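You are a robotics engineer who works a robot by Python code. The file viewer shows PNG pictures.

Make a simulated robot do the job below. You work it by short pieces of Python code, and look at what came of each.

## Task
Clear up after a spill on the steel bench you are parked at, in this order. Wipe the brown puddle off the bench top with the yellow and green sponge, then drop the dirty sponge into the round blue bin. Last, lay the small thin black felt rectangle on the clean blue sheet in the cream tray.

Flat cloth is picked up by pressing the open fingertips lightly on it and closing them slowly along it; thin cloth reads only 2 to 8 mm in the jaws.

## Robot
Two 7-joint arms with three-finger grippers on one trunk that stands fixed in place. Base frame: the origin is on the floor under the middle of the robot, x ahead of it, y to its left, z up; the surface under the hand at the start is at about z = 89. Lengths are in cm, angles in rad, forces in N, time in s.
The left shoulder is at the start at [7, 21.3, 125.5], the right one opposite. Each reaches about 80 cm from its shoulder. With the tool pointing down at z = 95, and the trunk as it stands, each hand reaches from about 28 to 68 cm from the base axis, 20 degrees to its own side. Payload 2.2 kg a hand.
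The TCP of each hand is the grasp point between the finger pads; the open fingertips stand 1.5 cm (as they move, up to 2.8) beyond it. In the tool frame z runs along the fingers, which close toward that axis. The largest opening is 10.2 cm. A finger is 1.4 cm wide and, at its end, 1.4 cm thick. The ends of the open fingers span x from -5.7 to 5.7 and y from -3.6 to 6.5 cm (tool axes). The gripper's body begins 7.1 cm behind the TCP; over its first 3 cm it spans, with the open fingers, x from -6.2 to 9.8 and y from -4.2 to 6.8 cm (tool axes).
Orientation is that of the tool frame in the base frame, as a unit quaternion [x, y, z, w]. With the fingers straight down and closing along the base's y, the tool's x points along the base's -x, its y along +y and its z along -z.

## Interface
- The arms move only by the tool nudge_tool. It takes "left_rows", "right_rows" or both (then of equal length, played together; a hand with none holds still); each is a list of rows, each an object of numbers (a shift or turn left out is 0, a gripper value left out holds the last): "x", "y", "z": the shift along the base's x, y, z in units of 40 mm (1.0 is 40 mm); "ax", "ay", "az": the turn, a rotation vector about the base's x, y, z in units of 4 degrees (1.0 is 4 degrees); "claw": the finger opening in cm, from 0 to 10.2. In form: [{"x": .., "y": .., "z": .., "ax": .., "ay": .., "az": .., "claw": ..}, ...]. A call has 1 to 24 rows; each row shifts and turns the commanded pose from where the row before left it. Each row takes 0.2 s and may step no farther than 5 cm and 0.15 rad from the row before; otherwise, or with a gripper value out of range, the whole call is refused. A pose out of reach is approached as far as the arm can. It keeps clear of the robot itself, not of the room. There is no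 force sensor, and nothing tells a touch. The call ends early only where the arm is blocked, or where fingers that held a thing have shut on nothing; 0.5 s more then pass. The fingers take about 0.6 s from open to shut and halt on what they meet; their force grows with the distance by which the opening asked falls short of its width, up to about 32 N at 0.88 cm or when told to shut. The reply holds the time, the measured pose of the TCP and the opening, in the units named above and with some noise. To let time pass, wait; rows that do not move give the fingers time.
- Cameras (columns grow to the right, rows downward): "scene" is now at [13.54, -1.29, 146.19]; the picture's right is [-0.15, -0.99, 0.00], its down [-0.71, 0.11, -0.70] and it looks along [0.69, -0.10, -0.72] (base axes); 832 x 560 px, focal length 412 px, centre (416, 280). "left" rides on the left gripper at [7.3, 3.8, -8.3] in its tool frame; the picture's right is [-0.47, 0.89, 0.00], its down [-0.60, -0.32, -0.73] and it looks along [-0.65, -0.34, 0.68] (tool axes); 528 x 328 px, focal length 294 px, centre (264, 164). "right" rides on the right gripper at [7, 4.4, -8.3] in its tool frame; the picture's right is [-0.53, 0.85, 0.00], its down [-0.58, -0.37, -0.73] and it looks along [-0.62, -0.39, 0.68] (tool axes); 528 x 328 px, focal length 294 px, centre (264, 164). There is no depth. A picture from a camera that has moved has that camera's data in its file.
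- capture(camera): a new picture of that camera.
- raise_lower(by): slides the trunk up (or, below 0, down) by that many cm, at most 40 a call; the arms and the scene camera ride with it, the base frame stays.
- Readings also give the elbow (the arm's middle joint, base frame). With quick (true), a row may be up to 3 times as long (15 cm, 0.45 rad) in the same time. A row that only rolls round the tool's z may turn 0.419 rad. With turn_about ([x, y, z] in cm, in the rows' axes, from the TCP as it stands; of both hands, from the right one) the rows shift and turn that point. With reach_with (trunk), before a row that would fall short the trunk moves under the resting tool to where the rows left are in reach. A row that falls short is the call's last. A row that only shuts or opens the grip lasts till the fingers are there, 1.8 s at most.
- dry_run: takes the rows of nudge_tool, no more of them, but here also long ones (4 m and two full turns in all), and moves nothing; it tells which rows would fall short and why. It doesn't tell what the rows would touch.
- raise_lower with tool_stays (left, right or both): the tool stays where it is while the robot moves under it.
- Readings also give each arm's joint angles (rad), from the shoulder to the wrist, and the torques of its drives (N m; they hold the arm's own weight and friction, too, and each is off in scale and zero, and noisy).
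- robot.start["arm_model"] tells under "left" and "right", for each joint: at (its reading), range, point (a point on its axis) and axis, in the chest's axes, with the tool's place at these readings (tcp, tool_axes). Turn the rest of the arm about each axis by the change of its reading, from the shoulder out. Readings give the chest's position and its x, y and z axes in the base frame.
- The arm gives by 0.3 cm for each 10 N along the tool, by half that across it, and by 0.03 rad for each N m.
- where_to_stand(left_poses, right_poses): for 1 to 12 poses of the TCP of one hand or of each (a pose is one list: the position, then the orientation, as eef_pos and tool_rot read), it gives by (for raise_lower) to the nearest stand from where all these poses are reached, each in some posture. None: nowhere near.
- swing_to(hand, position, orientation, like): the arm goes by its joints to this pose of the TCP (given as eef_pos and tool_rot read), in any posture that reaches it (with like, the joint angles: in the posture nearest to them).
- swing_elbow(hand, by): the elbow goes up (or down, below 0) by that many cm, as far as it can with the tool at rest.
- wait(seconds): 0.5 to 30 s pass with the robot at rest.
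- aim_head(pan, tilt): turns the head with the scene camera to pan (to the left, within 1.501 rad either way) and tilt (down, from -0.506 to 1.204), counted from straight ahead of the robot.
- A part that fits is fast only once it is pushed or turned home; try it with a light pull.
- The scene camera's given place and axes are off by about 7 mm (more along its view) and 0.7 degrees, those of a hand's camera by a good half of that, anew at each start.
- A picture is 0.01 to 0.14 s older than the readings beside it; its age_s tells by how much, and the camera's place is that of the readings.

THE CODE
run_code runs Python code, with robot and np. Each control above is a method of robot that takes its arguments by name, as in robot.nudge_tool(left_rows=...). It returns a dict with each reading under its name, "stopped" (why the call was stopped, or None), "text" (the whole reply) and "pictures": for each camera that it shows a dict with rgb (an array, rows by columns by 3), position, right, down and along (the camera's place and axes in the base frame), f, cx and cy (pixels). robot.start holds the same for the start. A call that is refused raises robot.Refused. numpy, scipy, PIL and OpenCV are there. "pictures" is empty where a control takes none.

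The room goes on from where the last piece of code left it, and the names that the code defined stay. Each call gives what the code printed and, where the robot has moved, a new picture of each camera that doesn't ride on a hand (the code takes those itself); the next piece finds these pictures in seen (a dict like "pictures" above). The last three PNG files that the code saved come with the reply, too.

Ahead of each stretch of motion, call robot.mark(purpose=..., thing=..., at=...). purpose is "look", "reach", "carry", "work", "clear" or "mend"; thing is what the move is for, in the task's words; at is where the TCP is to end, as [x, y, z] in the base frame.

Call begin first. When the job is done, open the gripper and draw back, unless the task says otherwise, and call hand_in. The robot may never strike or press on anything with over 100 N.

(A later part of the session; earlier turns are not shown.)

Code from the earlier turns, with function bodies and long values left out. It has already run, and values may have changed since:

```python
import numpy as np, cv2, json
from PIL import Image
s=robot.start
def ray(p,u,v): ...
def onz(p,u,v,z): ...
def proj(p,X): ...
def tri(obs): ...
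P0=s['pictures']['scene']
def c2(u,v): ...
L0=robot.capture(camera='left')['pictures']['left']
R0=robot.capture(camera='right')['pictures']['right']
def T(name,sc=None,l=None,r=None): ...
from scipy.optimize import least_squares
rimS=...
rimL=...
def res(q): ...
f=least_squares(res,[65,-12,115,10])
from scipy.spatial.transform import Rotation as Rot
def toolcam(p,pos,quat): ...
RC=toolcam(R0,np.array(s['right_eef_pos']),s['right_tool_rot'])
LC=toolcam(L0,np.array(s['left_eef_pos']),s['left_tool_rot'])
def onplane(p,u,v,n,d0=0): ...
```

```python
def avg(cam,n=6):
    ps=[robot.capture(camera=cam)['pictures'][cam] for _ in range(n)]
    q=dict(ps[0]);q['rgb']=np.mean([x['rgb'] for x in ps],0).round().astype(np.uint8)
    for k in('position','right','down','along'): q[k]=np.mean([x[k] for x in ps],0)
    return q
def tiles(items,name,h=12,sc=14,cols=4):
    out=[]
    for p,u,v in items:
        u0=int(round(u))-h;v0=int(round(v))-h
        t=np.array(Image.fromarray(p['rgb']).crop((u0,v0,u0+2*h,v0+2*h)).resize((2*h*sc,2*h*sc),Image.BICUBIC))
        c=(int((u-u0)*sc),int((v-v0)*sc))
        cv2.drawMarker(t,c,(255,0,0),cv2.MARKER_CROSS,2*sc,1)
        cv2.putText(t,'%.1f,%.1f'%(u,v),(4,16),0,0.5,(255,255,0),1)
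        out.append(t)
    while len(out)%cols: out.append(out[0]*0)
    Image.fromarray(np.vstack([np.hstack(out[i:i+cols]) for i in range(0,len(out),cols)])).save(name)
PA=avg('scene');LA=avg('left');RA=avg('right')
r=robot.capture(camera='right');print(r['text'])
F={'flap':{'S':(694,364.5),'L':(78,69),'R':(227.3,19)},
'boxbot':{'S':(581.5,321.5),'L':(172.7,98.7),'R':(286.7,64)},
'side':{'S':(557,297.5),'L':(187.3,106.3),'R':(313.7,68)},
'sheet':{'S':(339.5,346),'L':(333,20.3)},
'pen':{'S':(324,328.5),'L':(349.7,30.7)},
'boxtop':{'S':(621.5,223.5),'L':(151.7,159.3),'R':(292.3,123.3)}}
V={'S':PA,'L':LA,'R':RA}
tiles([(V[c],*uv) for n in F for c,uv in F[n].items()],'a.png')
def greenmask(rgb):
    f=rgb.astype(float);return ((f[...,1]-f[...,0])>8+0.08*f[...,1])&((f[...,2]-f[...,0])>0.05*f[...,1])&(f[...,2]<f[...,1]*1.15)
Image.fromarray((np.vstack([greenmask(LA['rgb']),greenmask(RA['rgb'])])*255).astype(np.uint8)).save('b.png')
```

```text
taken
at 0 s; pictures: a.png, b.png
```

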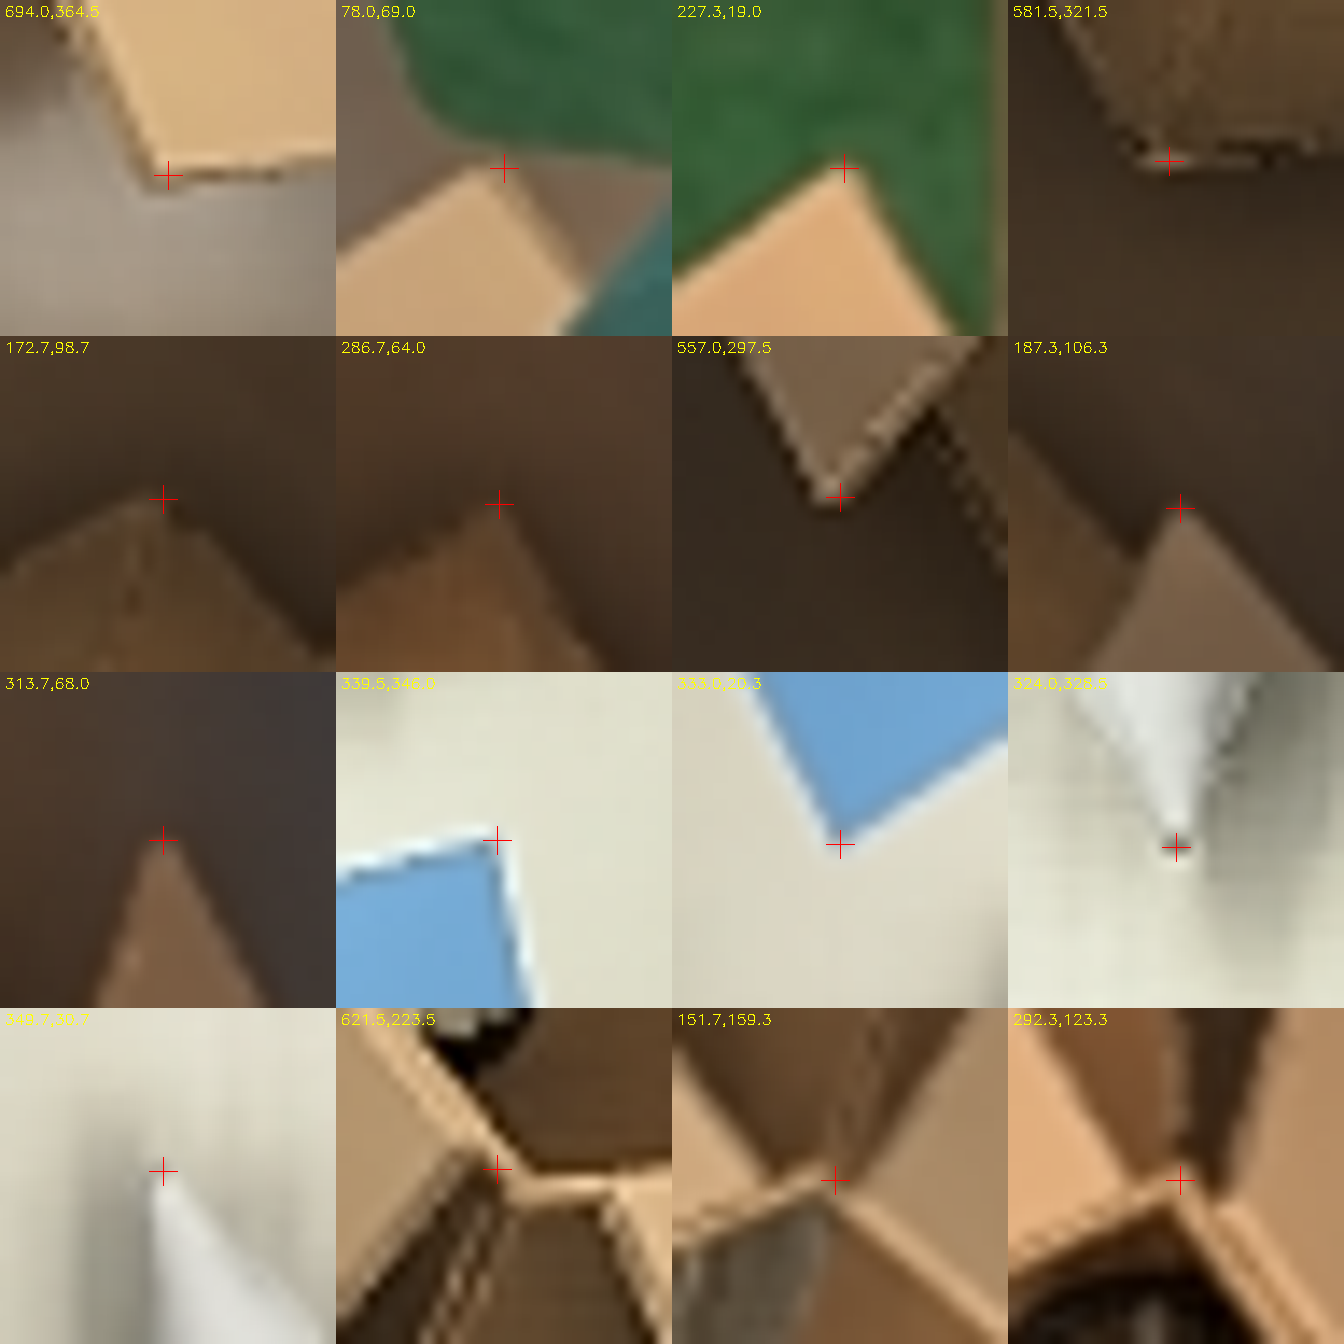

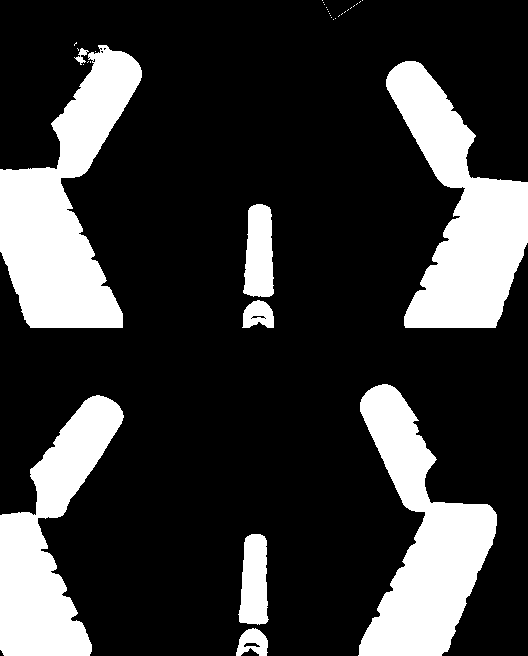

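```python
F={'flap':{'S':(693,364.2),'L':(77.3,68.8),'R':(227.3,18.3)},
'boxbot':{'S':(579.6,321.8),'L':(172.0,98.0),'R':(286.7,63.4)},
'side':{'S':(555.6,297.2),'L':(187.3,105.8),'R':(313.7,66.6)},
'sheet':{'S':(339.5,346),'L':(333,20.6)},
'pen':{'S':(324,328.3),'L':(349.7,30.7)},
'boxtop':{'S':(623.3,224.7),'L':(151.2,159.0),'R':(292.2,123.0)}}
def corr(p,e):
    # e: camera-frame correction: shift (right,down,along) cm, rotvec rad
    M=np.array([p['right'],p['down'],p['along']]).T
    U,_,Vt=np.linalg.svd(M);M=U@Vt
    M2=M@Rot.from_rotvec(e[3:6]).as_matrix()
    q=dict(p);q['position']=np.array(p['position'])+M@e[:3];q['right'],q['down'],q['along']=M2.T
    return q
def fingerpts(rgb,boxes):
    m=greenmask(cv2.resize(rgb,None,fx=4,fy=4,interpolation=cv2.INTER_LINEAR)).astype(np.uint8)
    cs,_=cv2.findContours(m,cv2.RETR_EXTERNAL,cv2.CHAIN_APPROX_NONE)
    pts=(np.vstack([c[:,0] for c in cs if len(c)>400])+0.5)/4
    return [np.array([q for q in pts if b(*q)])[::12] for b in boxes]
fpR=fingerpts(RA['rgb'],[lambda u,v:u>340 and (v<88 or (v<160 and u<385+(v-75)*0.45)),lambda u,v:230<u<280 and v<280,lambda u,v:u<140 and (v<100 or (v<170 and u>100-(v-88)*0.65))])
fpL=fingerpts(LA['rgb'],[lambda u,v:u>370 and (v<92 or (v<165 and u<410+(v-80)*0.55)),lambda u,v:230<u<280 and 190<v<280,lambda u,v:u<160 and (v<160 and u>120-(v-75)*0.6 or (u>112 and v<90))])
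def fres(C,fp,Rr,zt,rf,rad):
    out=[];tt=np.linspace(5,20,301)
    for a,pts in zip((90,210,330),fp):
        c=Rr*np.array([np.cos(np.radians(a)),np.sin(np.radians(a))])
        d=C['along']+np.outer((pts[:,0]-C['cx'])/C['f'],C['right'])+np.outer((pts[:,1]-C['cy'])/C['f'],C['down'])
        d/=np.linalg.norm(d,axis=1)[:,None]
        X=C['position']+d[:,None,:]*tt[None,:,None]
        a1=np.linalg.norm(X[...,:2]-c,axis=2)-(rad-rf);a2=X[...,2]-(zt-rf)
        sd=np.hypot(np.maximum(a1,0),np.maximum(a2,0))+np.minimum(np.maximum(a1,a2),0)-rf
        out+=list(sd.min(1))
    return np.array(out)
am=s['arm_model']
RCa=toolcam(RA,np.array(s['right_eef_pos']),s['right_tool_rot']);LCa=toolcam(LA,np.array(s['left_eef_pos']),s['left_tool_rot'])
print(RCa['position'],LCa['position'])
RCa['position']=np.array([7,4.4,-8.3]);LCa['position']=np.array([7.3,3.8,-8.3])
names=list(F)
def ba(x):
    E={'S':x[0:6],'L':x[6:12],'R':x[12:18]};zt,rf,rad,Rr=x[18:22];Xs=x[22:].reshape(-1,3)
    r=[E['S']/[.5,.5,.8,.009,.009,.009],E['L']/[.3,.3,.4,.005,.005,.005],E['R']/[.3,.3,.4,.005,.005,.005],[(zt-1.58)/.08,(rf-.5)/.3,(rad-.7)/.03,(Rr-5.7)/.05]]
    r.append(fres(corr(LCa,E['L']),fpL,Rr,zt,rf,rad)/.06);r.append(fres(corr(RCa,E['R']),fpR,Rr,zt,rf,rad)/.06)
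    Vc={c:corr(V[c],E[c]) for c in V}
    for n,X in zip(names,Xs):
        for c,uv in F[n].items(): r.append((proj(Vc[c],X)-uv)/.7)
    r.append([(Xs[1][2]-89)/.7,(Xs[3][2]-Xs[1][2]-.4)/.3])
    return np.concatenate(r)
x0=np.r_[np.zeros(18),1.58,.5,.7,5.7,np.concatenate([tri([(V[c],*uv) for c,uv in F[n].items()])[0] for n in names])]
f=least_squares(ba,x0,x_scale=np.r_[[1,1,1,.02,.02,.02]*3,np.ones(len(x0)-18)],diff_step=None)
x=f.x;print(f.cost);
for i in range(3): print(x[6*i:6*i+3],np.degrees(x[6*i+3:6*i+6]))
print(x[18:22]);print(dict(zip(names,x[22:].reshape(-1,3))))
ES,EL,ER=x[0:6],x[6:12],x[12:18]
print(np.std(fres(corr(RCa,ER),fpR,x[21],*x[18:21])))
PS=corr(PA,ES)
def c3(u,v): return 620+u/10,355+v/10
zb=x[22:].reshape(-1,3)[1,2]
for h in (2.6,3,3.4):
    print(h,[onz(PS,*c3(*a),zb+h) for a in [(277,145),(982,408),(978,815),(232,495)]])
print([onz(PS,*c3(*a),zb) for a in [(200,607),(820,866),(165,520),(200,300)]])
```

```text
[ 6.94  4.7  -8.31] [ 7.47  3.94 -8.27]
37.35196343063551
[-0.06 -0.04  0.45] [-0.03  0.06 -0.08]
[ 0.15 -0.22  0.36] [ 0.3  -0.34  0.2 ]
[ 0.87 -0.36  0.17] [ 0.29 -0.32 -0.04]
[ 1.53 -0.01  0.64  5.71]
{'flap': array([ 35.23, -37.19, 104.71]), 'boxbot': array([ 54.25, -36.5 ,  89.06]), 'side': array([ 54.74, -30.58,  95.83]), 'sheet': array([55.03,  5.21, 89.43]), 'pen': array([57.96,  7.55, 90.83]), 'boxtop': array([ 54.84, -36.84, 109.99])}
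0.025773009396308603
2.6 [array([ 42.13, -41.19,  91.66]), array([ 36.55, -48.92,  91.66]), array([ 31.1 , -44.94,  91.66]), array([ 36.9 , -37.48,  91.66])]
3 [array([ 41.92, -40.89,  92.06]), array([ 36.39, -48.56,  92.06]), array([ 30.97, -44.62,  92.06]), array([ 36.73, -37.21,  92.06])]
3.4 [array([ 41.72, -40.6 ,  92.46]), array([ 36.22, -48.21,  92.46]), array([ 30.84, -44.3 ,  92.46]), array([ 36.56, -36.95,  92.46])]
[array([ 36.43, -37.82,  89.06]), array([ 31.59, -44.38,  89.06]), array([ 37.78, -38.02,  89.06]), array([ 41.1 , -40.44,  89.06])]
at 0 s; pictures: none, as the robot has not moved
```

```python
def toolR(yaw,tilt,roll=0):
    # tool z leans toward heading yaw (deg from +x) by tilt; single finger (+y) on the upper side
    a,t=np.radians([yaw,tilt]);h=np.array([np.cos(a),np.sin(a),0]);up=np.array([0,0,1.])
    z=np.sin(t)*h-np.cos(t)*up;y=np.cos(t)*h+np.sin(t)*up
    M=np.array([np.cross(y,z),y,z]).T
    return Rot.from_rotvec(h*np.radians(roll))*Rot.from_matrix(M)
def cloud():
    P=[];ang=np.linspace(0,2*np.pi,36,endpoint=False)
    for z in np.arange(-7.1,-26,-.5):
        rr=4.2 if z>-15 else 4.8
        P+=[(rr*np.cos(a),rr*np.sin(a),z,0) for a in ang]
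    for a in np.radians([90,210,330]):
        c,s_=np.cos(a),np.sin(a)
        P+=[(5.8*c,5.8*s_,z,.7) for z in np.arange(.8,-3.6,-.4)]
        P+=[((6.1-3.2*k)*c,(6.1-3.2*k)*s_,-3.6-4.4*k,.9) for k in np.linspace(0,1,10)]
    P.append((7.6,4.8,-9,2.5))
    return np.array(P)
CL=cloud()
fx,fy=np.meshgrid(np.arange(35.2,55,.5),np.arange(-71,-37.1,.5));FL=np.c_[fx.ravel(),fy.ravel(),104.35+(fx.ravel()-35.2)*.27]
from scipy.spatial import cKDTree
FT=cKDTree(FL)
def clear(pos,R):
    W=pos+R.apply(CL[:,:3]);d=FT.query(W)[0]-CL[:,3];i=d.argmin()
    return d[i],CL[i,:3],(W[:,2]-CL[:,3]).min()-89
SC=np.array([36.5,-42.8,89]);SY=53.7
def grasp(tilt,off,yaw=SY,tipz=0.5,SC=SC):
    R=toolR(yaw,tilt);h=np.array([np.cos(np.radians(SY)),np.sin(np.radians(SY)),0])
    tip=np.array([0,-2.25,2.15-.7]) # centre of finger end when shut on sponge
    mid=np.array([0,-2.25,.5])
    pos=SC+h*off-R.apply(mid);pos[2]=89+tipz+.7-R.apply(tip)[2]
    return pos,R
for tilt in (35,40,45,50,55,60,65):
    for off in (0,-1):
        pos,R=grasp(tilt,off);print(tilt,off,pos,clear(pos,R))
```

```text
35 0 [ 37.42 -41.55  92.68] (np.float64(0.10632701107660514), array([ -2.1 ,   3.64, -12.1 ]), np.float64(0.6596241451596541))
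35 -1 [ 36.83 -42.35  92.68] (np.float64(0.11671783689312988), array([ -3.95,   1.44, -13.6 ]), np.float64(0.6596241451596541))
40 0 [ 37.33 -41.67  92.76] (np.float64(0.12310994657928005), array([ -3.95,   1.44, -14.1 ]), np.float64(0.5801169417310774))
40 -1 [ 36.74 -42.48  92.76] (np.float64(0.13643050599728423), array([ -3.22,   2.7 , -13.1 ]), np.float64(0.5801169417310774))
45 0 [ 37.23 -41.8   92.82] (np.float64(0.07865280296419645), array([ -2.7 ,   3.22, -13.1 ]), np.float64(0.5))
45 -1 [ 36.64 -42.61  92.82] (np.float64(0.47089720093466736), array([ -2.7 ,   3.22, -12.6 ]), np.float64(0.5))
50 0 [ 37.13 -41.94  92.86] (np.float64(0.6571852171924037), array([ -4.16,   2.4 , -15.1 ]), np.float64(0.41988305826890837))
50 -1 [ 36.54 -42.75  92.86] (np.float64(1.2657683580956154), array([ -4.16,   2.4 , -15.1 ]), np.float64(0.41988305826890837))
55 0 [ 37.02 -42.09  92.87] (np.float64(1.5293778294437237), array([ -3.68,   3.09, -15.1 ]), np.float64(0.3403758548403317))
55 -1 [ 36.43 -42.9   92.87] (np.float64(2.1049158066140876), array([ -3.68,   3.09, -15.1 ]), np.float64(0.3403758548403317))
60 0 [ 36.91 -42.24  92.87] (np.float64(2.5030879049081056), array([ -3.68,   3.09, -15.1 ]), np.float64(0.2620834875401101))
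60 -1 [ 36.32 -43.05  92.87] (np.float64(3.0202950530263504), array([ -3.68,   3.09, -15.1 ]), np.float64(0.2620834875401101))
65 0 [ 36.79 -42.4   92.85] (np.float64(3.577198290738514), array([ -3.09,   3.68, -15.1 ]), np.float64(0.1856018085576352))
65 -1 [ 36.2  -43.2   92.85] (np.float64(3.594622638708865), array([ 0. ,  6.1, -3.6]), np.float64(0.1856018085576352))
at 0 s; pictures: none, as the robot has not moved
```

```python
from scipy.spatial.transform import Slerp
from scipy.interpolate import PchipInterpolator
CMD={h:[np.array(s[h+'_eef_pos'],float),Rot.from_quat(s[h+'_tool_rot'])] for h in('left','right')}
def torows(poses,start,claws=None):
    p,R=start;rows=[]
    for i,(q,Q) in enumerate(poses):
        d=(np.array(q)-p)/4;w=np.degrees((Q*R.inv()).as_rotvec())/4
        row=dict(x=float(d[0]),y=float(d[1]),z=float(d[2]),ax=float(w[0]),ay=float(w[1]),az=float(w[2]))
        if claws is not None and claws[i] is not None: row['claw']=float(claws[i])
        rows.append(row);p,R=np.array(q),Q
    return rows
def path(start,wps,v=3.6,w=.11,ramp=3,n=None):
    P=np.array([start[0]]+[a for a,_ in wps],float);Rs=Rot.concatenate([start[1]]+[b for _,b in wps])
    dt=[max(np.linalg.norm(P[i+1]-P[i])/v,(Rs[i+1]*Rs[i].inv()).magnitude()/w,1e-3) for i in range(len(P)-1)]
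    t=np.r_[0,np.cumsum(dt)]
    if n is None: n=int(np.ceil(t[-1]+ramp-1))
    k=np.arange(n);sp=np.minimum(1,np.minimum(k+1,n-k)/ramp);u=np.minimum(np.cumsum(sp)/sp.sum()*t[-1],t[-1])
    pi=PchipInterpolator(t,P);sl=Slerp(t,Rs)
    return [(pi(a),sl(a)) for a in u]
def show(r,h='right'):
    print('t',r['t'],'stopped',r['stopped'],'pos',r[h+'_eef_pos'],'cmd',CMD[h][0],'rot err',np.degrees((Rot.from_quat(r[h+'_tool_rot'])*CMD[h][1].inv()).as_rotvec()),'open',r[h+'_opening'])
    print(' q',r[h+'_joint angles'],'tau',r[h+'_joint torques'],'elbow',r[h+'_elbow'],'chest',r['chest position'])
def play(h,poses,claws=None,quiet=False,**kw):
    global last
    rows=torows(poses,CMD[h],claws)
    r=robot.nudge_tool(**{h+'_rows':rows},**kw);last=r
    CMD[h]=[np.array(poses[-1][0],float),poses[-1][1]]
    if not quiet: show(r,h)
    if r['stopped']: print(r['text'])
    return r
G,RG=grasp(60,-.6,tipz=.6);zt=RG.apply([0,0,1])
A=G-zt*11+[0,0,0.3];print(G,A)
ps=path(CMD['right'],[([25,-50,116],toolR(62,44)),([26.5,-53.5,104],toolR(55,57)),(A,RG)])
print(len(ps));
for p_,R_ in ps: print(p_,round(clear(p_,R_)[0],1))
print(robot.dry_run(right_rows=torows(ps,CMD['right']))['text'])
long=[([25,-50,116],toolR(62,44)),([26.5,-53.5,104],toolR(55,57)),(A,RG),(G,RG),([34,-33,96],RG),([44,-18,93],toolR(50,60)),([40,-26,93],toolR(50,60)),([49,-12,93],toolR(50,60)),([45,-18,122],toolR(25,60)),([68,-16,122],toolR(5,55))]
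print(robot.dry_run(right_rows=torows(long,CMD['right']))['text'])
```

```text
[ 36.55 -42.73  92.97] [ 30.91 -50.4   98.77]
18
[ 29.79 -29.28 143.56] 36.8
[ 29.07 -31.17 141.96] 35.2
[ 28.13 -33.88 139.49] 32.8
[ 27.33 -36.43 136.91] 30.4
[ 26.66 -38.81 134.25] 27.9
[ 26.13 -41.03 131.51] 25.2
[ 25.71 -43.09 128.7 ] 22.5
[ 25.4  -44.98 125.82] 19.6
[ 25.18 -46.7  122.88] 16.8
[ 25.05 -48.26 119.88] 13.9
[ 25.   -49.65 116.84] 11.2
[ 25.07 -50.95 113.63] 8.5
[ 25.39 -52.24 110.11] 6.2
[ 25.92 -53.19 106.65] 5.0
[ 26.62 -53.48 103.62] 5.5
[ 28.35 -52.47 101.04] 4.1
[ 30.02 -51.16  99.49] 2.4
[ 30.91 -50.4   98.77] 1.7
every row is in reach
right hand would fall short: row 6, 7, 8, 9, 10 (row 6: joint 2, 3 at its end (1 is at the shoulder); short by 15.9 cm and 0.052 rad; another posture of the arm reaches the last pose; with reach_with the robot looks for a place from which the rows are in reach)
at 0 s; pictures: scene
```

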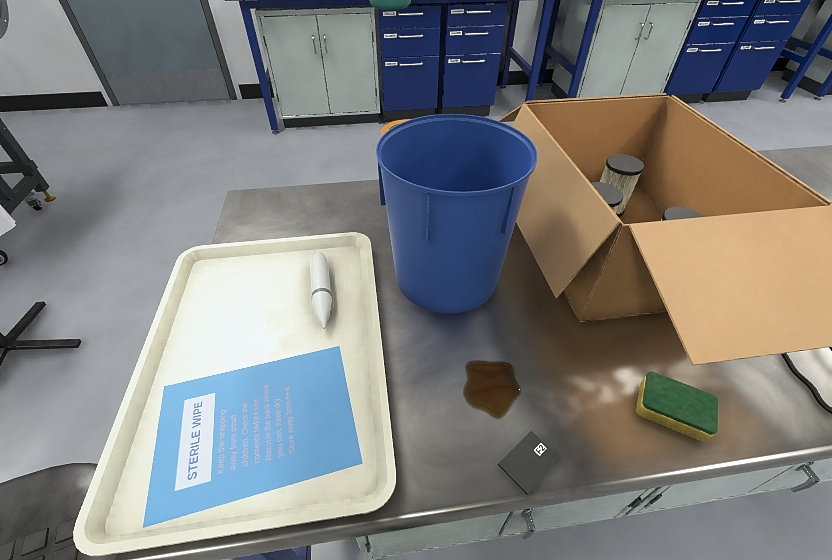

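```python
def fk(h,q,chest=np.array([0,0,125.5])):
    m=am[h];R=np.eye(3);t=np.zeros(3);pts=[];axs=[]
    for i in range(7):
        p=np.array(m['point'][i]);a=np.array(m['axis'][i]);a=a/np.linalg.norm(a)
        pts.append(R@p+t+chest);axs.append(R@a)
        Ri=cv2.Rodrigues(a*(q[i]-m['at'][i]))[0]
        t=t+R@(p-Ri@p);R=R@Ri
    return R@np.array(m['tcp'])+t+chest,R@np.array(m['tool_axes']).T,np.array(pts),np.array(axs)
def ik(h,pos,R,q0,wq=.02,chest=np.array([0,0,125.5]),wm=0.):
    rg=np.array(am[h]['range']);M=R.as_matrix();mid=rg.mean(1);hw=(rg[:,1]-rg[:,0])/2
    def f(q):
        p,Rm,_,_=fk(h,q,chest);return np.r_[p-pos,30*Rot.from_matrix(Rm@M.T).as_rotvec(),wq*(q-q0),wm*((q-mid)/hw)**3]
    r=least_squares(f,np.clip(q0,rg[:,0]+1e-3,rg[:,1]-1e-3),bounds=(rg[:,0],rg[:,1]),max_nfev=60)
    return r.x,np.linalg.norm(r.fun[:6])
q0=np.array(s['right_joint angles']);print(fk('right',q0)[0])
rng=np.random.default_rng(0);rg=np.array(am['right']['range']);sols=[]
for i in range(40):
    q,e=ik('right',G,RG,rng.uniform(rg[:,0],rg[:,1]))
    if e<.05: sols.append(q)
for q in sorted(sols,key=lambda q:q[2]): print(q,fk('right',q)[2][3],round(np.minimum(q-rg[:,0],rg[:,1]-q).min(),2))
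```

```text
[ 30.16 -28.26 144.41]
[ 1.67  1.65 -2.45  1.51 -0.05  0.89  2.52] [  6.56 -51.54 123.22] 0.11
[ 2.95  2.57 -2.4   1.51  1.61 -1.68  0.14] [  4.51 -39.39 101.3 ] 0.0
[ 2.95  2.57 -2.4   1.51 -1.53  1.68 -3.  ] [  4.5  -39.39 101.3 ] 0.0
[ 2.95  2.57 -2.4   1.51 -1.53  1.68 -3.  ] [  4.5  -39.39 101.3 ] 0.0
[ 1.27  1.63 -2.1   1.51  0.02  0.89  2.47] [  7.26 -51.58 123.9 ] 0.47
[ 0.72  1.62 -1.58  1.51  0.08  0.89  2.43] [  7.88 -51.6  124.44] 0.58
[ 0.57  1.62 -1.44  1.51  0.1   0.89  2.42] [  8.02 -51.6  124.57] 0.59
[-0.46  1.68 -0.53  1.51 -2.86 -0.91 -0.85] [ 10.06 -51.47 126.09] 0.0
[-0.46  1.68 -0.53  1.51 -2.86 -0.91 -0.85] [ 10.06 -51.47 126.09] 0.0
[-0.46  1.68 -0.53  1.51 -2.86 -0.91 -0.85] [ 10.06 -51.47 126.09] 0.0
[-0.47  1.68 -0.52  1.51 -2.86 -0.91 -0.86] [ 10.11 -51.46 126.12] 0.0
[-0.8   1.81 -0.35  1.51  0.53  0.97  2.12] [ 13.31 -50.87 127.86] 0.35
[-0.92  1.91 -0.35  1.51 -2.44 -1.03 -1.13] [ 15.83 -50.13 128.78] 0.23
[-0.69  1.11  0.39  1.51 -0.76  1.06  3.  ] [  1.24 -48.87 114.25] 0.0
[-0.61  1.03  0.42  1.51  2.25 -1.14 -0.07] [  0.81 -47.8  112.12] 0.54
[-0.46  0.85  0.53  1.51  1.99 -1.32  0.05] [  0.95 -44.97 107.54] 0.69
[-0.21  0.59  0.73  1.51  1.63 -1.66  0.14] [  4.2  -39.72 101.59] 0.35
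[-0.16  0.55  0.77  1.51 -1.57  1.72 -3.  ] [  5.14 -38.75 100.78] 0.0
[-0.16  0.55  0.77  1.51 -1.57  1.72 -3.  ] [  5.14 -38.74 100.78] 0.0
[-0.16  0.55  0.77  1.51 -1.57  1.72 -3.  ] [  5.16 -38.73 100.77] 0.0
[-0.16  0.55  0.77  1.51 -1.57  1.72 -3.  ] [  5.16 -38.72 100.76] 0.0
[-0.16  0.55  0.77  1.51 -1.57  1.72 -3.  ] [  5.18 -38.71 100.75] 0.0
[-0.16  0.54  0.78  1.51  1.57 -1.72  0.14] [  5.21 -38.69 100.73] 0.28
[-0.1   0.5   0.82  1.51  1.5  -1.79  0.14] [  6.32 -37.68 100.  ] 0.22
[-0.01  0.43  0.9   1.51  1.38 -1.91  0.12] [  8.48 -35.98  99.02] 0.1
[2.97 1.5  2.38 1.51 0.2  0.9  2.35] [  9.11 -51.55 125.42] 0.0
[2.97 1.5  2.38 1.51 0.2  0.9  2.35] [  9.11 -51.55 125.42] 0.0
[2.97 1.5  2.38 1.51 0.2  0.9  2.35] [  9.11 -51.55 125.42] 0.0
[ 1.71  0.68  2.49  1.51 -1.66 -1.63 -1.44] [ 29.52 -41.59 126.25] 0.08
[ 1.73  0.71  2.51  1.51 -1.7  -1.59 -1.44] [ 28.94 -42.19 126.76] 0.06
[2.75 1.47 2.57 1.51 0.26 0.91 2.31] [  9.78 -51.5  125.9 ] 0.0
[2.75 1.47 2.57 1.51 0.26 0.91 2.31] [  9.78 -51.5  125.9 ] 0.0
[1.8  0.78 2.57 1.51 1.34 1.49 1.72] [ 27.33 -43.67 127.84] 0.0
at 0 s; pictures: none, as the robot has not moved
```

```python
hS=np.array([np.cos(np.radians(SY)),np.sin(np.radians(SY)),0])
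A=G-hS*10+[0,0,3.5]
seq=[('hi',[22,-52,120],toolR(50,55)),('A0',[26,-54,100],RG),('A',A,RG),('G',G,RG),('out',[34,-33,96],toolR(48,60)),('w0',[41,-26,93],toolR(45,60)),('w1',[45,-18,93],toolR(45,60)),('w2',[49,-11,93],toolR(45,60)),('up',[47,-17,122],toolR(25,60)),('bin',[68,-16,122],toolR(10,55)),('back',[45,-18,118],toolR(30,25)),('felt',[32.3,-19.6,91],toolR(55,0)),('mid',[37,-3,100],toolR(70,0)),('tray',[43,14,92],toolR(85,0))]
for qi in ([-.5,.95,.45,1.51,2.15,-1.2,0],[-.69,1.11,.39,1.51,-.76,1.06,2.9],[-.3,.8,.6,1.51,-1.2,1.4,-2.9],q0):
    q=np.array(qi);print()
    for n,p_,R_ in seq:
        q,e=ik('right',np.array(p_,float),R_,q,wq=.15,wm=.15);print(n,q,round(e,2),fk('right',q)[2][3])
```

```text
hi [-0.81  0.98  1.64  1.59  2.18 -1.99  0.56] 0.0 [ -3.55 -47.97 115.66]
A0 [-0.6   0.89  1.01  1.25  2.01 -1.8  -0.06] 0.0 [ -1.4  -46.26 110.47]
A [-0.5   0.87  0.81  1.3   1.98 -1.64 -0.04] 0.0 [  0.21 -45.65 108.76]
G [-0.38  0.77  0.59  1.51  1.87 -1.42  0.09] 0.0 [  1.59 -43.37 105.43]
out [-0.57  0.53  0.67  2.06  1.68 -1.27  0.43] 0.0 [ -4.74 -38.05 103.12]
w0 [-0.35  0.45  0.36  2.05  1.36 -1.13  0.61] 0.0 [  0.49 -35.44  99.49]
w1 [-0.18  0.36  0.11  2.07  1.08 -1.08  0.8 ] 0.0 [  4.69 -32.22  97.32]
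w2 [-0.02  0.26 -0.09  1.99  0.85 -1.05  0.94] 0.0 [  9.36 -28.74  96.22]
up [ 0.71  0.59 -0.11  2.47  0.9  -1.78  2.01] 0.0 [ 25.73 -37.78 108.28]
bin [ 1.11  0.35 -0.48  1.59  0.51 -1.51  1.93] 0.0 [ 33.93 -30.43 115.01]
back [ 1.24  0.86 -0.71  2.16  1.44 -1.85  2.18] 0.0 [ 27.68 -42.95 120.76]
felt [ 0.81  1.   -1.25  2.32  1.06 -1.59  1.86] 0.0 [ 21.11 -45.23 113.35]
mid [ 1.28  0.41 -1.41  2.04  1.35 -1.73  1.94] 0.0 [ 34.74 -30.65 117.65]
tray [ 1.25 -0.2  -1.58  1.15  1.26 -1.49  1.45] 0.0 [ 34.5  -12.5  116.36]

hi [-1.15  1.09  1.5   1.15 -0.78  1.93  3.  ] 10.63 [ -3.33 -49.4  120.68]
A0 [-0.9   1.01  0.94  1.25 -0.84  1.6   2.96] 0.0 [ -3.04 -48.1  115.47]
A [-0.8   1.05  0.71  1.3  -0.81  1.42  2.95] 0.0 [ -1.04 -48.44 114.62]
G [-0.72  1.15  0.37  1.51 -0.71  1.04  2.97] 0.0 [  1.5  -49.26 115.13]
out [-1.15  1.14  0.57  1.99 -0.64  0.58  3.  ] 1.68 [ -2.36 -49.32 118.67]
w0 [-0.29  1.42 -0.43  2.05 -0.45  0.13  2.99] 0.01 [  7.86 -50.95 119.17]
w1 [ 0.64  1.26 -1.33  2.07  0.23 -0.15  2.38] 0.01 [ 14.72 -49.16 116.33]
w2 [ 0.71  1.   -1.31  1.99  0.37 -0.35  2.24] 0.0 [ 19.66 -45.29 111.96]
up [ 1.28  1.23 -0.92  2.47  1.04 -1.14  2.44] 0.0 [ 19.31 -48.95 123.64]
bin [ 1.45  0.65 -1.09  1.59  0.85 -1.23  2.28] 0.0 [ 32.58 -37.46 123.61]
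back [ 1.57  1.01 -1.13  2.16  1.56 -1.58  2.19] 0.0 [ 25.22 -45.5  126.78]
felt [ 1.11  1.02 -1.59  2.32  1.11 -1.44  1.94] 0.0 [ 23.21 -45.6  117.36]
mid [ 1.42  0.42 -1.56  2.04  1.43 -1.59  1.97] 0.0 [ 35.43 -30.95 121.33]
tray [ 1.31 -0.2  -1.66  1.15  1.35 -1.44  1.46] 0.0 [ 34.89 -12.44 117.7 ]

hi [-0.78  0.98  1.64  1.59 -0.98  2.01 -2.57] 0.0 [ -3.23 -47.99 115.38]
A0 [-0.33  0.75  1.15  1.36 -1.41  2.01 -3.  ] 2.12 [  1.53 -43.71 105.83]
A [-0.16  0.64  1.04  1.4  -1.57  1.98 -3.  ] 1.89 [  4.95 -41.38 102.88]
G [-0.17  0.55  0.77  1.51 -1.56  1.71 -3.  ] 0.03 [  5.   -38.89 100.89]
out [-0.43  0.38  0.75  2.06 -1.58  1.48 -2.69] 0.0 [ -2.41 -34.21  99.74]
w0 [-0.31  0.37  0.41  2.05 -1.82  1.23 -2.55] 0.0 [  1.11 -33.17  98.24]
w1 [-0.18  0.35  0.11  2.07 -2.06  1.09 -2.34] 0.0 [  4.7  -32.1   97.27]
w2 [-0.01  0.31 -0.13  2.   -2.28  1.01 -2.16] 0.0 [  9.53 -30.11  96.61]
up [ 0.73  0.67 -0.16  2.47 -2.21  1.7  -1.07] 0.0 [ 25.02 -39.79 109.61]
bin [ 1.19  0.46 -0.65  1.59 -2.52  1.44 -1.1 ] 0.0 [ 33.64 -33.13 117.18]
back [ 1.33  0.92 -0.83  2.16 -1.66  1.76 -0.96] 0.0 [ 26.92 -43.97 122.6 ]
felt [ 0.92  1.01 -1.37  2.32 -2.06  1.53 -1.25] 0.0 [ 21.88 -45.46 114.81]
mid [ 1.35  0.41 -1.48  2.04 -1.76  1.66 -1.19] 0.0 [ 35.09 -30.85 119.32]
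tray [ 1.3  -0.2  -1.64  1.15 -1.81  1.45 -1.68] 0.0 [ 34.82 -12.46 117.43]

hi [ 1.44  2.25 -1.33  1.59 -0.53  1.6  -3.  ] 0.0 [ -9.55 -46.55 128.32]
A0 [ 2.81  2.4  -1.99  1.36 -1.41  2.01 -3.  ] 2.12 [  1.53 -43.71 105.83]
A [ 2.97  2.49 -2.12  1.4  -1.55  1.96 -3.  ] 1.89 [  4.57 -41.56 103.08]
G [ 2.95  2.56 -2.4   1.51 -1.52  1.67 -3.  ] 0.05 [  4.43 -39.46 101.36]
out [ 2.44  2.48 -2.51  2.06 -1.35  1.09 -2.74] 0.0 [ -5.82 -41.29 106.66]
w0 [ 2.61  2.57 -2.57  2.14 -1.57  1.16 -2.52] 7.5 [ -3.22 -39.07 103.16]
w1 [ 2.61  2.57 -2.57  2.3  -1.62  1.16 -2.36] 14.73 [ -3.34 -39.07 103.22]
w2 [ 2.62  2.57 -2.57  2.4  -1.66  1.16 -2.24] 21.6 [ -3.08 -39.07 103.1 ]
up [ 2.2   1.27 -1.93  2.47 -2.12  0.88 -0.52] 0.01 [ 16.84 -49.36 131.45]
bin [ 1.95  0.69 -1.83  1.59 -2.03  0.87 -0.59] 0.0 [ 30.55 -38.38 134.04]
back [ 2.05  1.05 -1.7   2.16 -1.46  1.32 -0.96] 0.0 [ 22.65 -46.08 133.28]
felt [ 1.47  0.98 -2.    2.32 -1.98  1.24 -1.11] 0.0 [ 25.78 -44.9  122.39]
mid [ 1.62  0.4  -1.77  2.04 -1.61  1.39 -1.16] 0.0 [ 35.86 -30.5  126.44]
tray [ 1.4  -0.22 -1.78  1.15 -1.66  1.34 -1.66] 0.0 [ 35.31 -12.12 119.86]
at 0 s; pictures: none, as the robot has not moved
```

```python
def swingcheck(q0,q1,h='right',verbose=True):
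    a=fk(h,q0)[0];b=fk(h,q1)[0];u=(b-a)/np.linalg.norm(b-a);dev=0;cl=99
    for k in np.linspace(0,1,13):
        p,M,pts,_=fk(h,q0+(q1-q0)*k);t=np.clip((p-a)@u,0,np.linalg.norm(b-a));d=np.linalg.norm(p-a-u*t);c=clear(p,Rot.from_matrix(M))[0]
        dev=max(dev,d);cl=min(cl,c)
        if verbose: print('   ',round(k,2),p,'z_t',M[:,2],'elbow',pts[3],round(d,1),round(c,1))
    return dev,cl
for p_,R_ in [([26,-54,112],toolR(50,60)),([27,-52,120],toolR(45,60)),([26,-54,104],toolR(52,60))]:
    for qi in ([-.9,1.1,1.2,1.5,2.3,-1.7,0],[-.5,.8,1.3,1.5,-1.2,1.9,-2.7]):
        q,e=ik('right',np.array(p_,float),R_,np.array(qi),wq=.15,wm=.1);print(p_,q,round(e,2),swingcheck(q0,q,verbose=p_[2]==112))
for dz in (-10,-5,0,7,14):
    ch=np.array([0,0,125.5+dz]);q=np.array([-.3,.8,.6,1.51,-1.2,1.4,-2.9])
    for n,p_,R_ in seq[1:5]:
        q,e=ik('right',np.array(p_,float),R_,q,wq=.15,wm=.15,chest=ch);print(dz,n,q,round(e,2),fk('right',q,ch)[2][3])
```

```text
0.0 [ 30.16 -28.26 144.41] z_t [-0.  0. -1.] elbow [  7.53 -36.68 151.61] 0.0 37.7
    0.08 [ 34.91 -22.36 144.93] z_t [ 0.13  0.45 -0.88] elbow [  9.46 -39.85 149.35] 7.6 37.6
    0.17 [ 38.45 -18.65 149.68] z_t [ 0.22  0.81 -0.54] elbow [ 11.   -42.73 146.57] 13.7 41.2
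    0.25 [ 41.82 -19.82 156.58] z_t [ 0.32  0.95 -0.08] elbow [ 12.06 -45.27 143.36] 18.8 44.5
    0.33 [ 45.59 -26.58 162.31] z_t [0.46 0.82 0.34] elbow [ 12.56 -47.43 139.84] 23.7 43.2
    0.42 [ 49.48 -37.44 163.79] z_t [0.63 0.5  0.59] elbow [ 12.45 -49.17 136.13] 28.9 39.0
    0.5 [ 52.56 -49.47 159.56] z_t [0.8  0.13 0.58] elbow [ 11.71 -50.46 132.35] 34.4 35.2
    0.58 [ 53.75 -59.47 150.27] z_t [ 0.92 -0.16  0.35] elbow [ 10.36 -51.28 128.65] 37.6 30.7
    0.67 [ 52.39 -65.25 138.3 ] z_t [ 0.96 -0.27  0.  ] elbow [  8.41 -51.59 125.16] 35.4 19.9
    0.75 [ 48.47 -66.24 126.69] z_t [ 0.93 -0.17 -0.34] elbow [  5.93 -51.41 122.  ] 28.9 13.4
    0.83 [ 42.42 -63.45 117.92] z_t [ 0.83  0.08 -0.55] elbow [  3.01 -50.71 119.28] 19.8 6.1
    0.92 [ 34.8  -58.77 113.13] z_t [ 0.7   0.39 -0.6 ] elbow [ -0.26 -49.52 117.1 ] 10.1 5.0
    1.0 [ 26. -54. 112.] z_t [ 0.56  0.66 -0.5 ] elbow [ -3.75 -47.84 115.52] 0.0 6.8
[26, -54, 112] [-0.87  0.97  1.34  1.44  2.21 -1.77  0.24] 0.0 (np.float64(37.566256314671506), np.float64(4.954626165292455))
    0.0 [ 30.16 -28.26 144.41] z_t [-0.  0. -1.] elbow [  7.53 -36.68 151.61] 0.0 37.7
    0.08 [ 31.41 -30.16 143.07] z_t [ 0.01  0.1  -1.  ] elbow [  8.84 -39.95 149.33] 1.6 35.7
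    0.17 [ 32.53 -32.16 141.52] z_t [ 0.03  0.19 -0.98] elbow [  9.9  -42.9  146.58] 3.1 33.5
    0.25 [ 33.5  -34.26 139.74] z_t [ 0.05  0.29 -0.96] elbow [ 10.63 -45.49 143.42] 4.4 31.3
    0.33 [ 34.27 -36.47 137.71] z_t [ 0.07  0.39 -0.92] elbow [ 10.99 -47.67 139.93] 5.6 29.1
    0.42 [ 34.79 -38.76 135.42] z_t [ 0.11  0.48 -0.87] elbow [ 10.94 -49.4  136.21] 6.5 26.6
    0.5 [ 34.99 -41.13 132.83] z_t [ 0.15  0.55 -0.82] elbow [ 10.45 -50.64 132.34] 7.1 24.0
    0.58 [ 34.82 -43.54 129.96] z_t [ 0.2   0.62 -0.76] elbow [  9.53 -51.38 128.42] 7.3 21.2
    0.67 [ 34.2  -45.94 126.81] z_t [ 0.26  0.67 -0.7 ] elbow [  8.18 -51.59 124.57] 7.1 18.2
    0.75 [ 33.07 -48.27 123.38] z_t [ 0.33  0.7  -0.64] elbow [  6.43 -51.27 120.87] 6.3 15.1
    0.83 [ 31.37 -50.45 119.73] z_t [ 0.41  0.71 -0.58] elbow [  4.32 -50.41 117.42] 4.9 11.8
    0.92 [ 29.02 -52.39 115.91] z_t [ 0.48  0.7  -0.53] elbow [  1.92 -49.03 114.32] 2.9 8.6
    1.0 [ 26. -54. 112.] z_t [ 0.56  0.66 -0.5 ] elbow [ -0.69 -47.14 111.63] 0.0 6.8
[26, -54, 112] [-0.55  0.93  1.32  1.44 -1.12  1.94 -2.79] 0.0 (np.float64(7.348524811882938), np.float64(6.822024171368557))
[27, -52, 120] [-0.85  1.    1.55  1.6   2.22 -1.76  0.56] 0.0 (np.float64(34.58736429014406), np.float64(12.69652616763139))
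[27, -52, 120] [-0.55  0.99  1.47  1.6  -1.06  1.91 -2.48] 0.0 (np.float64(5.465142590945745), np.float64(13.05268708296428))
[26, -54, 104] [-0.83  0.95  1.11  1.34  2.18 -1.7   0.  ] 0.0 (np.float64(39.4656210771111), np.float64(-0.46781640485873055))
[26, -54, 104] [-0.43  0.83  1.17  1.34 -1.28  1.97 -3.  ] 0.0 (np.float64(9.524538384171823), np.float64(2.4246821490631714))
-10 A0 [-0.6   0.95  1.25  1.38 -1.08  1.93 -2.92] 0.0 [ -0.92 -47.47 102.38]
-10 A [-0.52  0.92  1.05  1.47 -1.12  1.76 -2.91] 0.0 [  0.08 -46.81 100.64]
-10 G [-0.41  0.83  0.79  1.71 -1.22  1.51 -2.78] 0.0 [  1.38 -45.05  97.5 ]
-10 out [-0.53  0.63  0.87  2.24 -1.37  1.39 -2.4 ] 0.0 [ -2.99 -40.95  94.69]
-5 A0 [-0.44  0.86  1.17  1.33 -1.25  1.98 -3.  ] 0.01 [  0.52 -45.92 104.04]
-5 A [-0.4   0.83  0.97  1.4  -1.25  1.79 -3.  ] 0.0 [  1.19 -45.16 102.72]
-5 G [-0.34  0.73  0.72  1.62 -1.33  1.55 -2.89] 0.0 [  2.08 -42.96  99.87]
-5 out [-0.51  0.53  0.78  2.16 -1.45  1.39 -2.55] 0.0 [ -3.49 -38.29  97.69]
0 A0 [-0.33  0.75  1.15  1.36 -1.41  2.01 -3.  ] 2.12 [  1.53 -43.71 105.83]
0 A [-0.16  0.64  1.04  1.4  -1.57  1.98 -3.  ] 1.89 [  4.95 -41.38 102.88]
0 G [-0.17  0.55  0.77  1.51 -1.56  1.71 -3.  ] 0.03 [  5.   -38.89 100.89]
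0 out [-0.43  0.38  0.75  2.06 -1.58  1.48 -2.69] 0.0 [ -2.41 -34.21  99.74]
7 A0 [-0.26  0.62  1.13  1.4  -1.57  2.   -3.  ] 5.82 [  2.31 -41.07 110.  ]
7 A [-0.25  0.6   0.92  1.42 -1.57  1.81 -3.  ] 5.76 [  2.8  -40.35 109.3 ]
7 G [-0.23  0.56  0.63  1.48 -1.57  1.53 -3.  ] 3.84 [  3.54 -38.76 107.96]
7 out [-0.46  0.37  0.62  1.87 -1.58  1.35 -2.91] 0.0 [ -3.19 -33.81 106.84]
14 A0 [-0.35  0.6   0.99  1.41 -1.57  1.8  -3.  ] 9.65 [  0.31 -40.25 116.8 ]
14 A [-0.33  0.61  0.77  1.4  -1.57  1.6  -3.  ] 9.45 [  1.28 -40.17 116.47]
14 G [-0.27  0.59  0.46  1.42 -1.57  1.33 -3.  ] 7.43 [  2.94 -39.24 115.4 ]
14 out [-0.47  0.43  0.46  1.71 -1.57  1.18 -3.  ] 2.08 [ -2.86 -34.96 114.3 ]
at 0 s; pictures: none, as the robot has not moved
```

```python
for dz in (-12,-15):
    ch=np.array([0,0,125.5+dz]);q=np.array([-0.55,0.93,1.32,1.44,-1.12,1.94,-2.79])
    for n,p_,R_ in seq[1:]:
        q,e=ik('right',np.array(p_,float),R_,q,wq=.3,wm=.1,chest=ch);print(dz,n,q,round(e,2),fk('right',q,ch)[2][3])
for yaw in (44,47,50,53):
  for p_ in ([27,-53,114],[28,-53,113]):
    q,e=ik('right',np.array(p_,float),toolR(yaw,60),np.array([-0.55,0.93,1.32,1.44,-1.12,1.94,-2.79]),wq=.15,wm=.1)
    print(yaw,p_,q,round(e,2),swingcheck(q0,q,verbose=False),min(clear(np.array(p_)-[0,0,k],toolR(yaw,60))[0] for k in range(15)))
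```

```text
-12 A0 [-0.56  0.97  1.29  1.39 -1.09  1.97 -2.85] 0.0 [ -0.16 -47.74 100.49]
-12 A [-0.49  0.93  1.09  1.49 -1.12  1.8  -2.84] 0.0 [  0.62 -47.01  98.74]
-12 G [-0.4   0.85  0.82  1.73 -1.21  1.54 -2.72] 0.0 [  1.69 -45.38  95.85]
-12 out [-0.51  0.67  0.91  2.26 -1.34  1.4  -2.34] 0.0 [ -2.4  -41.77  93.21]
-12 w0 [-0.27  0.65  0.48  2.3  -1.71  1.24 -2.13] 0.0 [  3.28 -40.72  90.52]
-12 w1 [-0.01  0.55  0.13  2.32 -2.03  1.26 -1.92] 0.0 [  9.64 -37.47  87.99]
-12 w2 [ 0.2   0.4  -0.13  2.23 -2.28  1.29 -1.81] 0.0 [ 15.41 -32.76  86.73]
-12 up [ 1.22  0.53 -0.18  2.25 -2.06  2.01 -1.02] 0.01 [ 32.69 -36.1  107.17]
-12 bin [ 1.47  0.33 -0.56  1.38 -2.48  1.61 -1.22] 0.01 [ 36.09 -29.79 112.98]
-12 back [ 1.64  0.75 -0.76  1.9  -1.5   2.01 -0.96] 0.01 [ 30.15 -40.53 117.12]
-12 felt [ 1.12  1.02 -1.13  2.44 -1.68  1.78 -1.17] 0.01 [ 23.76 -45.68 106.85]
-12 mid [ 1.48  0.36 -1.2   2.01 -1.51  1.91 -1.14] 0.0 [ 36.18 -29.31 111.81]
-12 tray [ 1.46 -0.18 -1.44  1.25 -1.72  1.68 -1.63] 0.01 [ 36.   -12.98 110.76]
-15 A0 [-0.56  1.01  1.34  1.39 -1.06  2.   -2.78] 0.0 [  0.28 -48.4   98.66]
-15 A [-0.51  0.97  1.14  1.51 -1.08  1.81 -2.78] 0.0 [  0.79 -47.72  96.98]
-15 G [-0.43  0.91  0.87  1.76 -1.16  1.53 -2.66] 0.0 [  1.66 -46.46  94.43]
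-15 out [-0.52  0.74  0.97  2.28 -1.28  1.39 -2.26] 0.0 [ -1.86 -43.47  91.81]
-15 w0 [-0.28  0.78  0.5   2.33 -1.65  1.19 -2.03] 0.01 [  3.86 -43.5   90.09]
-15 w1 [ 0.06  0.68  0.1   2.36 -1.98  1.24 -1.78] 0.01 [ 11.2  -40.42  87.35]
-15 w2 [ 0.3   0.5  -0.19  2.27 -2.24  1.3  -1.68] 0.0 [ 17.57 -35.34  85.8 ]
-15 up [ 1.35  0.55 -0.23  2.17 -2.01  2.   -1.  ] 0.01 [ 33.03 -36.52 107.39]
-15 bin [ 1.57  0.33 -0.61  1.29 -2.42  1.61 -1.22] 0.01 [ 36.03 -29.66 112.95]
-15 back [ 1.76  0.74 -0.83  1.81 -1.45  2.01 -0.98] 0.01 [ 29.83 -40.18 116.93]
-15 felt [ 1.27  1.03 -1.16  2.44 -1.55  1.79 -1.15] 0.01 [ 24.42 -45.77 106.34]
-15 mid [ 1.59  0.36 -1.22  1.98 -1.4   1.89 -1.15] 0.0 [ 36.15 -29.41 112.12]
-15 tray [ 1.56 -0.18 -1.45  1.24 -1.62  1.68 -1.63] 0.01 [ 36.12 -12.98 110.42]
44 [27, -53, 114] [-0.59  0.9   1.37  1.58 -1.11  1.84 -2.64] 0.0 (np.float64(6.800740048772282), np.float64(7.846520200191768)) 4.563778135032795
44 [28, -53, 113] [-0.57  0.9   1.33  1.57 -1.13  1.81 -2.66] 0.0 (np.float64(6.855574736682086), np.float64(6.445411260538151)) 3.565733949798317
47 [27, -53, 114] [-0.58  0.93  1.35  1.53 -1.09  1.87 -2.68] 0.0 (np.float64(6.759522434135248), np.float64(7.716366249657095)) 4.349660364542356
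47 [28, -53, 113] [-0.57  0.93  1.3   1.52 -1.11  1.84 -2.71] 0.0 (np.float64(6.822384677608607), np.float64(6.319565573560961)) 3.351343167943263
50 [27, -53, 114] [-0.58  0.96  1.33  1.49 -1.07  1.9  -2.73] 0.0 (np.float64(6.7299435389277145), np.float64(7.597997155832407)) 4.149737695844412
50 [28, -53, 113] [-0.56  0.96  1.28  1.48 -1.09  1.87 -2.75] 0.0 (np.float64(6.802229047381896), np.float64(6.206787323206392)) 3.152550595115561
53 [27, -53, 114] [-0.58  0.99  1.31  1.45 -1.05  1.93 -2.77] 0.0 (np.float64(6.712213770373607), np.float64(7.484761778537231)) 3.9532825382915036
53 [28, -53, 113] [-0.56  0.99  1.25  1.43 -1.07  1.9  -2.79] 0.0 (np.float64(6.795222239595767), np.float64(6.099022190998467)) 2.9557738436986494
at 0 s; pictures: none, as the robot has not moved
```

```python
p_=np.array([26.5,-53,113.]);R_=toolR(50,60)
q,e=ik('right',p_,R_,np.array([-0.58,0.96,1.33,1.49,-1.07,1.9,-2.73]),wq=.15,wm=.1);print(q,e)
robot.mark(purpose='reach',thing='yellow and green sponge',at=[float(a) for a in G])
r=robot.swing_to(hand='right',position=p_.tolist(),orientation=R_.as_quat().tolist(),like=q.tolist());last=r
CMD['right']=[p_,R_];show(r);print(r['text'])
R1=avg('right');r1=r
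Image.fromarray(R1['rgb']).resize((1584,984),Image.LANCZOS).save('r.png')
```

```text
[-0.61  0.93  1.33  1.49 -1.07  1.89 -2.76] 0.0005995541437175842
t 3.7 stopped None pos [26.49, -53.03, 112.82] cmd [ 26.5 -53.  113. ] rot err [-0.09  0.02  0.01] open 9.97
 q [-0.726, 0.951, 1.34, 1.494, -1.005, 1.822, -2.798] tau [-0.25, 11.71, 6.08, 2.31, 1.14, -0.36, 0.04] elbow [-2.7, -47.23, 113.66] chest [0.05, 0.14, 125.53]
t: 3.7
left_eef_pos: [35.02, -0.06, 144.11]
left_tool_rot: [-0.001, 1.0, -0.001, 0.001]
left_opening: 10.0
left_joint angles: [2.613, 0.077, -1.731, 1.038, -0.595, 2.009, -2.037]
left_joint torques: [9.57, 4.04, 3.22, -3.88, 0.08, 0.11, -0.08]
left_elbow: [22.75, 20.73, 151.55]
right_eef_pos: [26.49, -53.03, 112.82]
right_tool_rot: [0.296, 0.814, 0.469, 0.171]
right_opening: 9.97
right_joint angles: [-0.726, 0.951, 1.34, 1.494, -1.005, 1.822, -2.798]
right_joint torques: [-0.25, 11.71, 6.08, 2.31, 1.14, -0.36, 0.04]
right_elbow: [-2.7, -47.23, 113.66]
trunk travel left (down, up): [-79.2, 14.8]
chest position: [0.05, 0.14, 125.53]
chest axes: [[1.0, -0.0001, -0.0001], [0.0001, 1.0, 0.0], [0.0001, 0.0, 1.0]]
head pan, tilt: [-0.15, 0.799]
at 4 s; pictures: scene, r.png
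```

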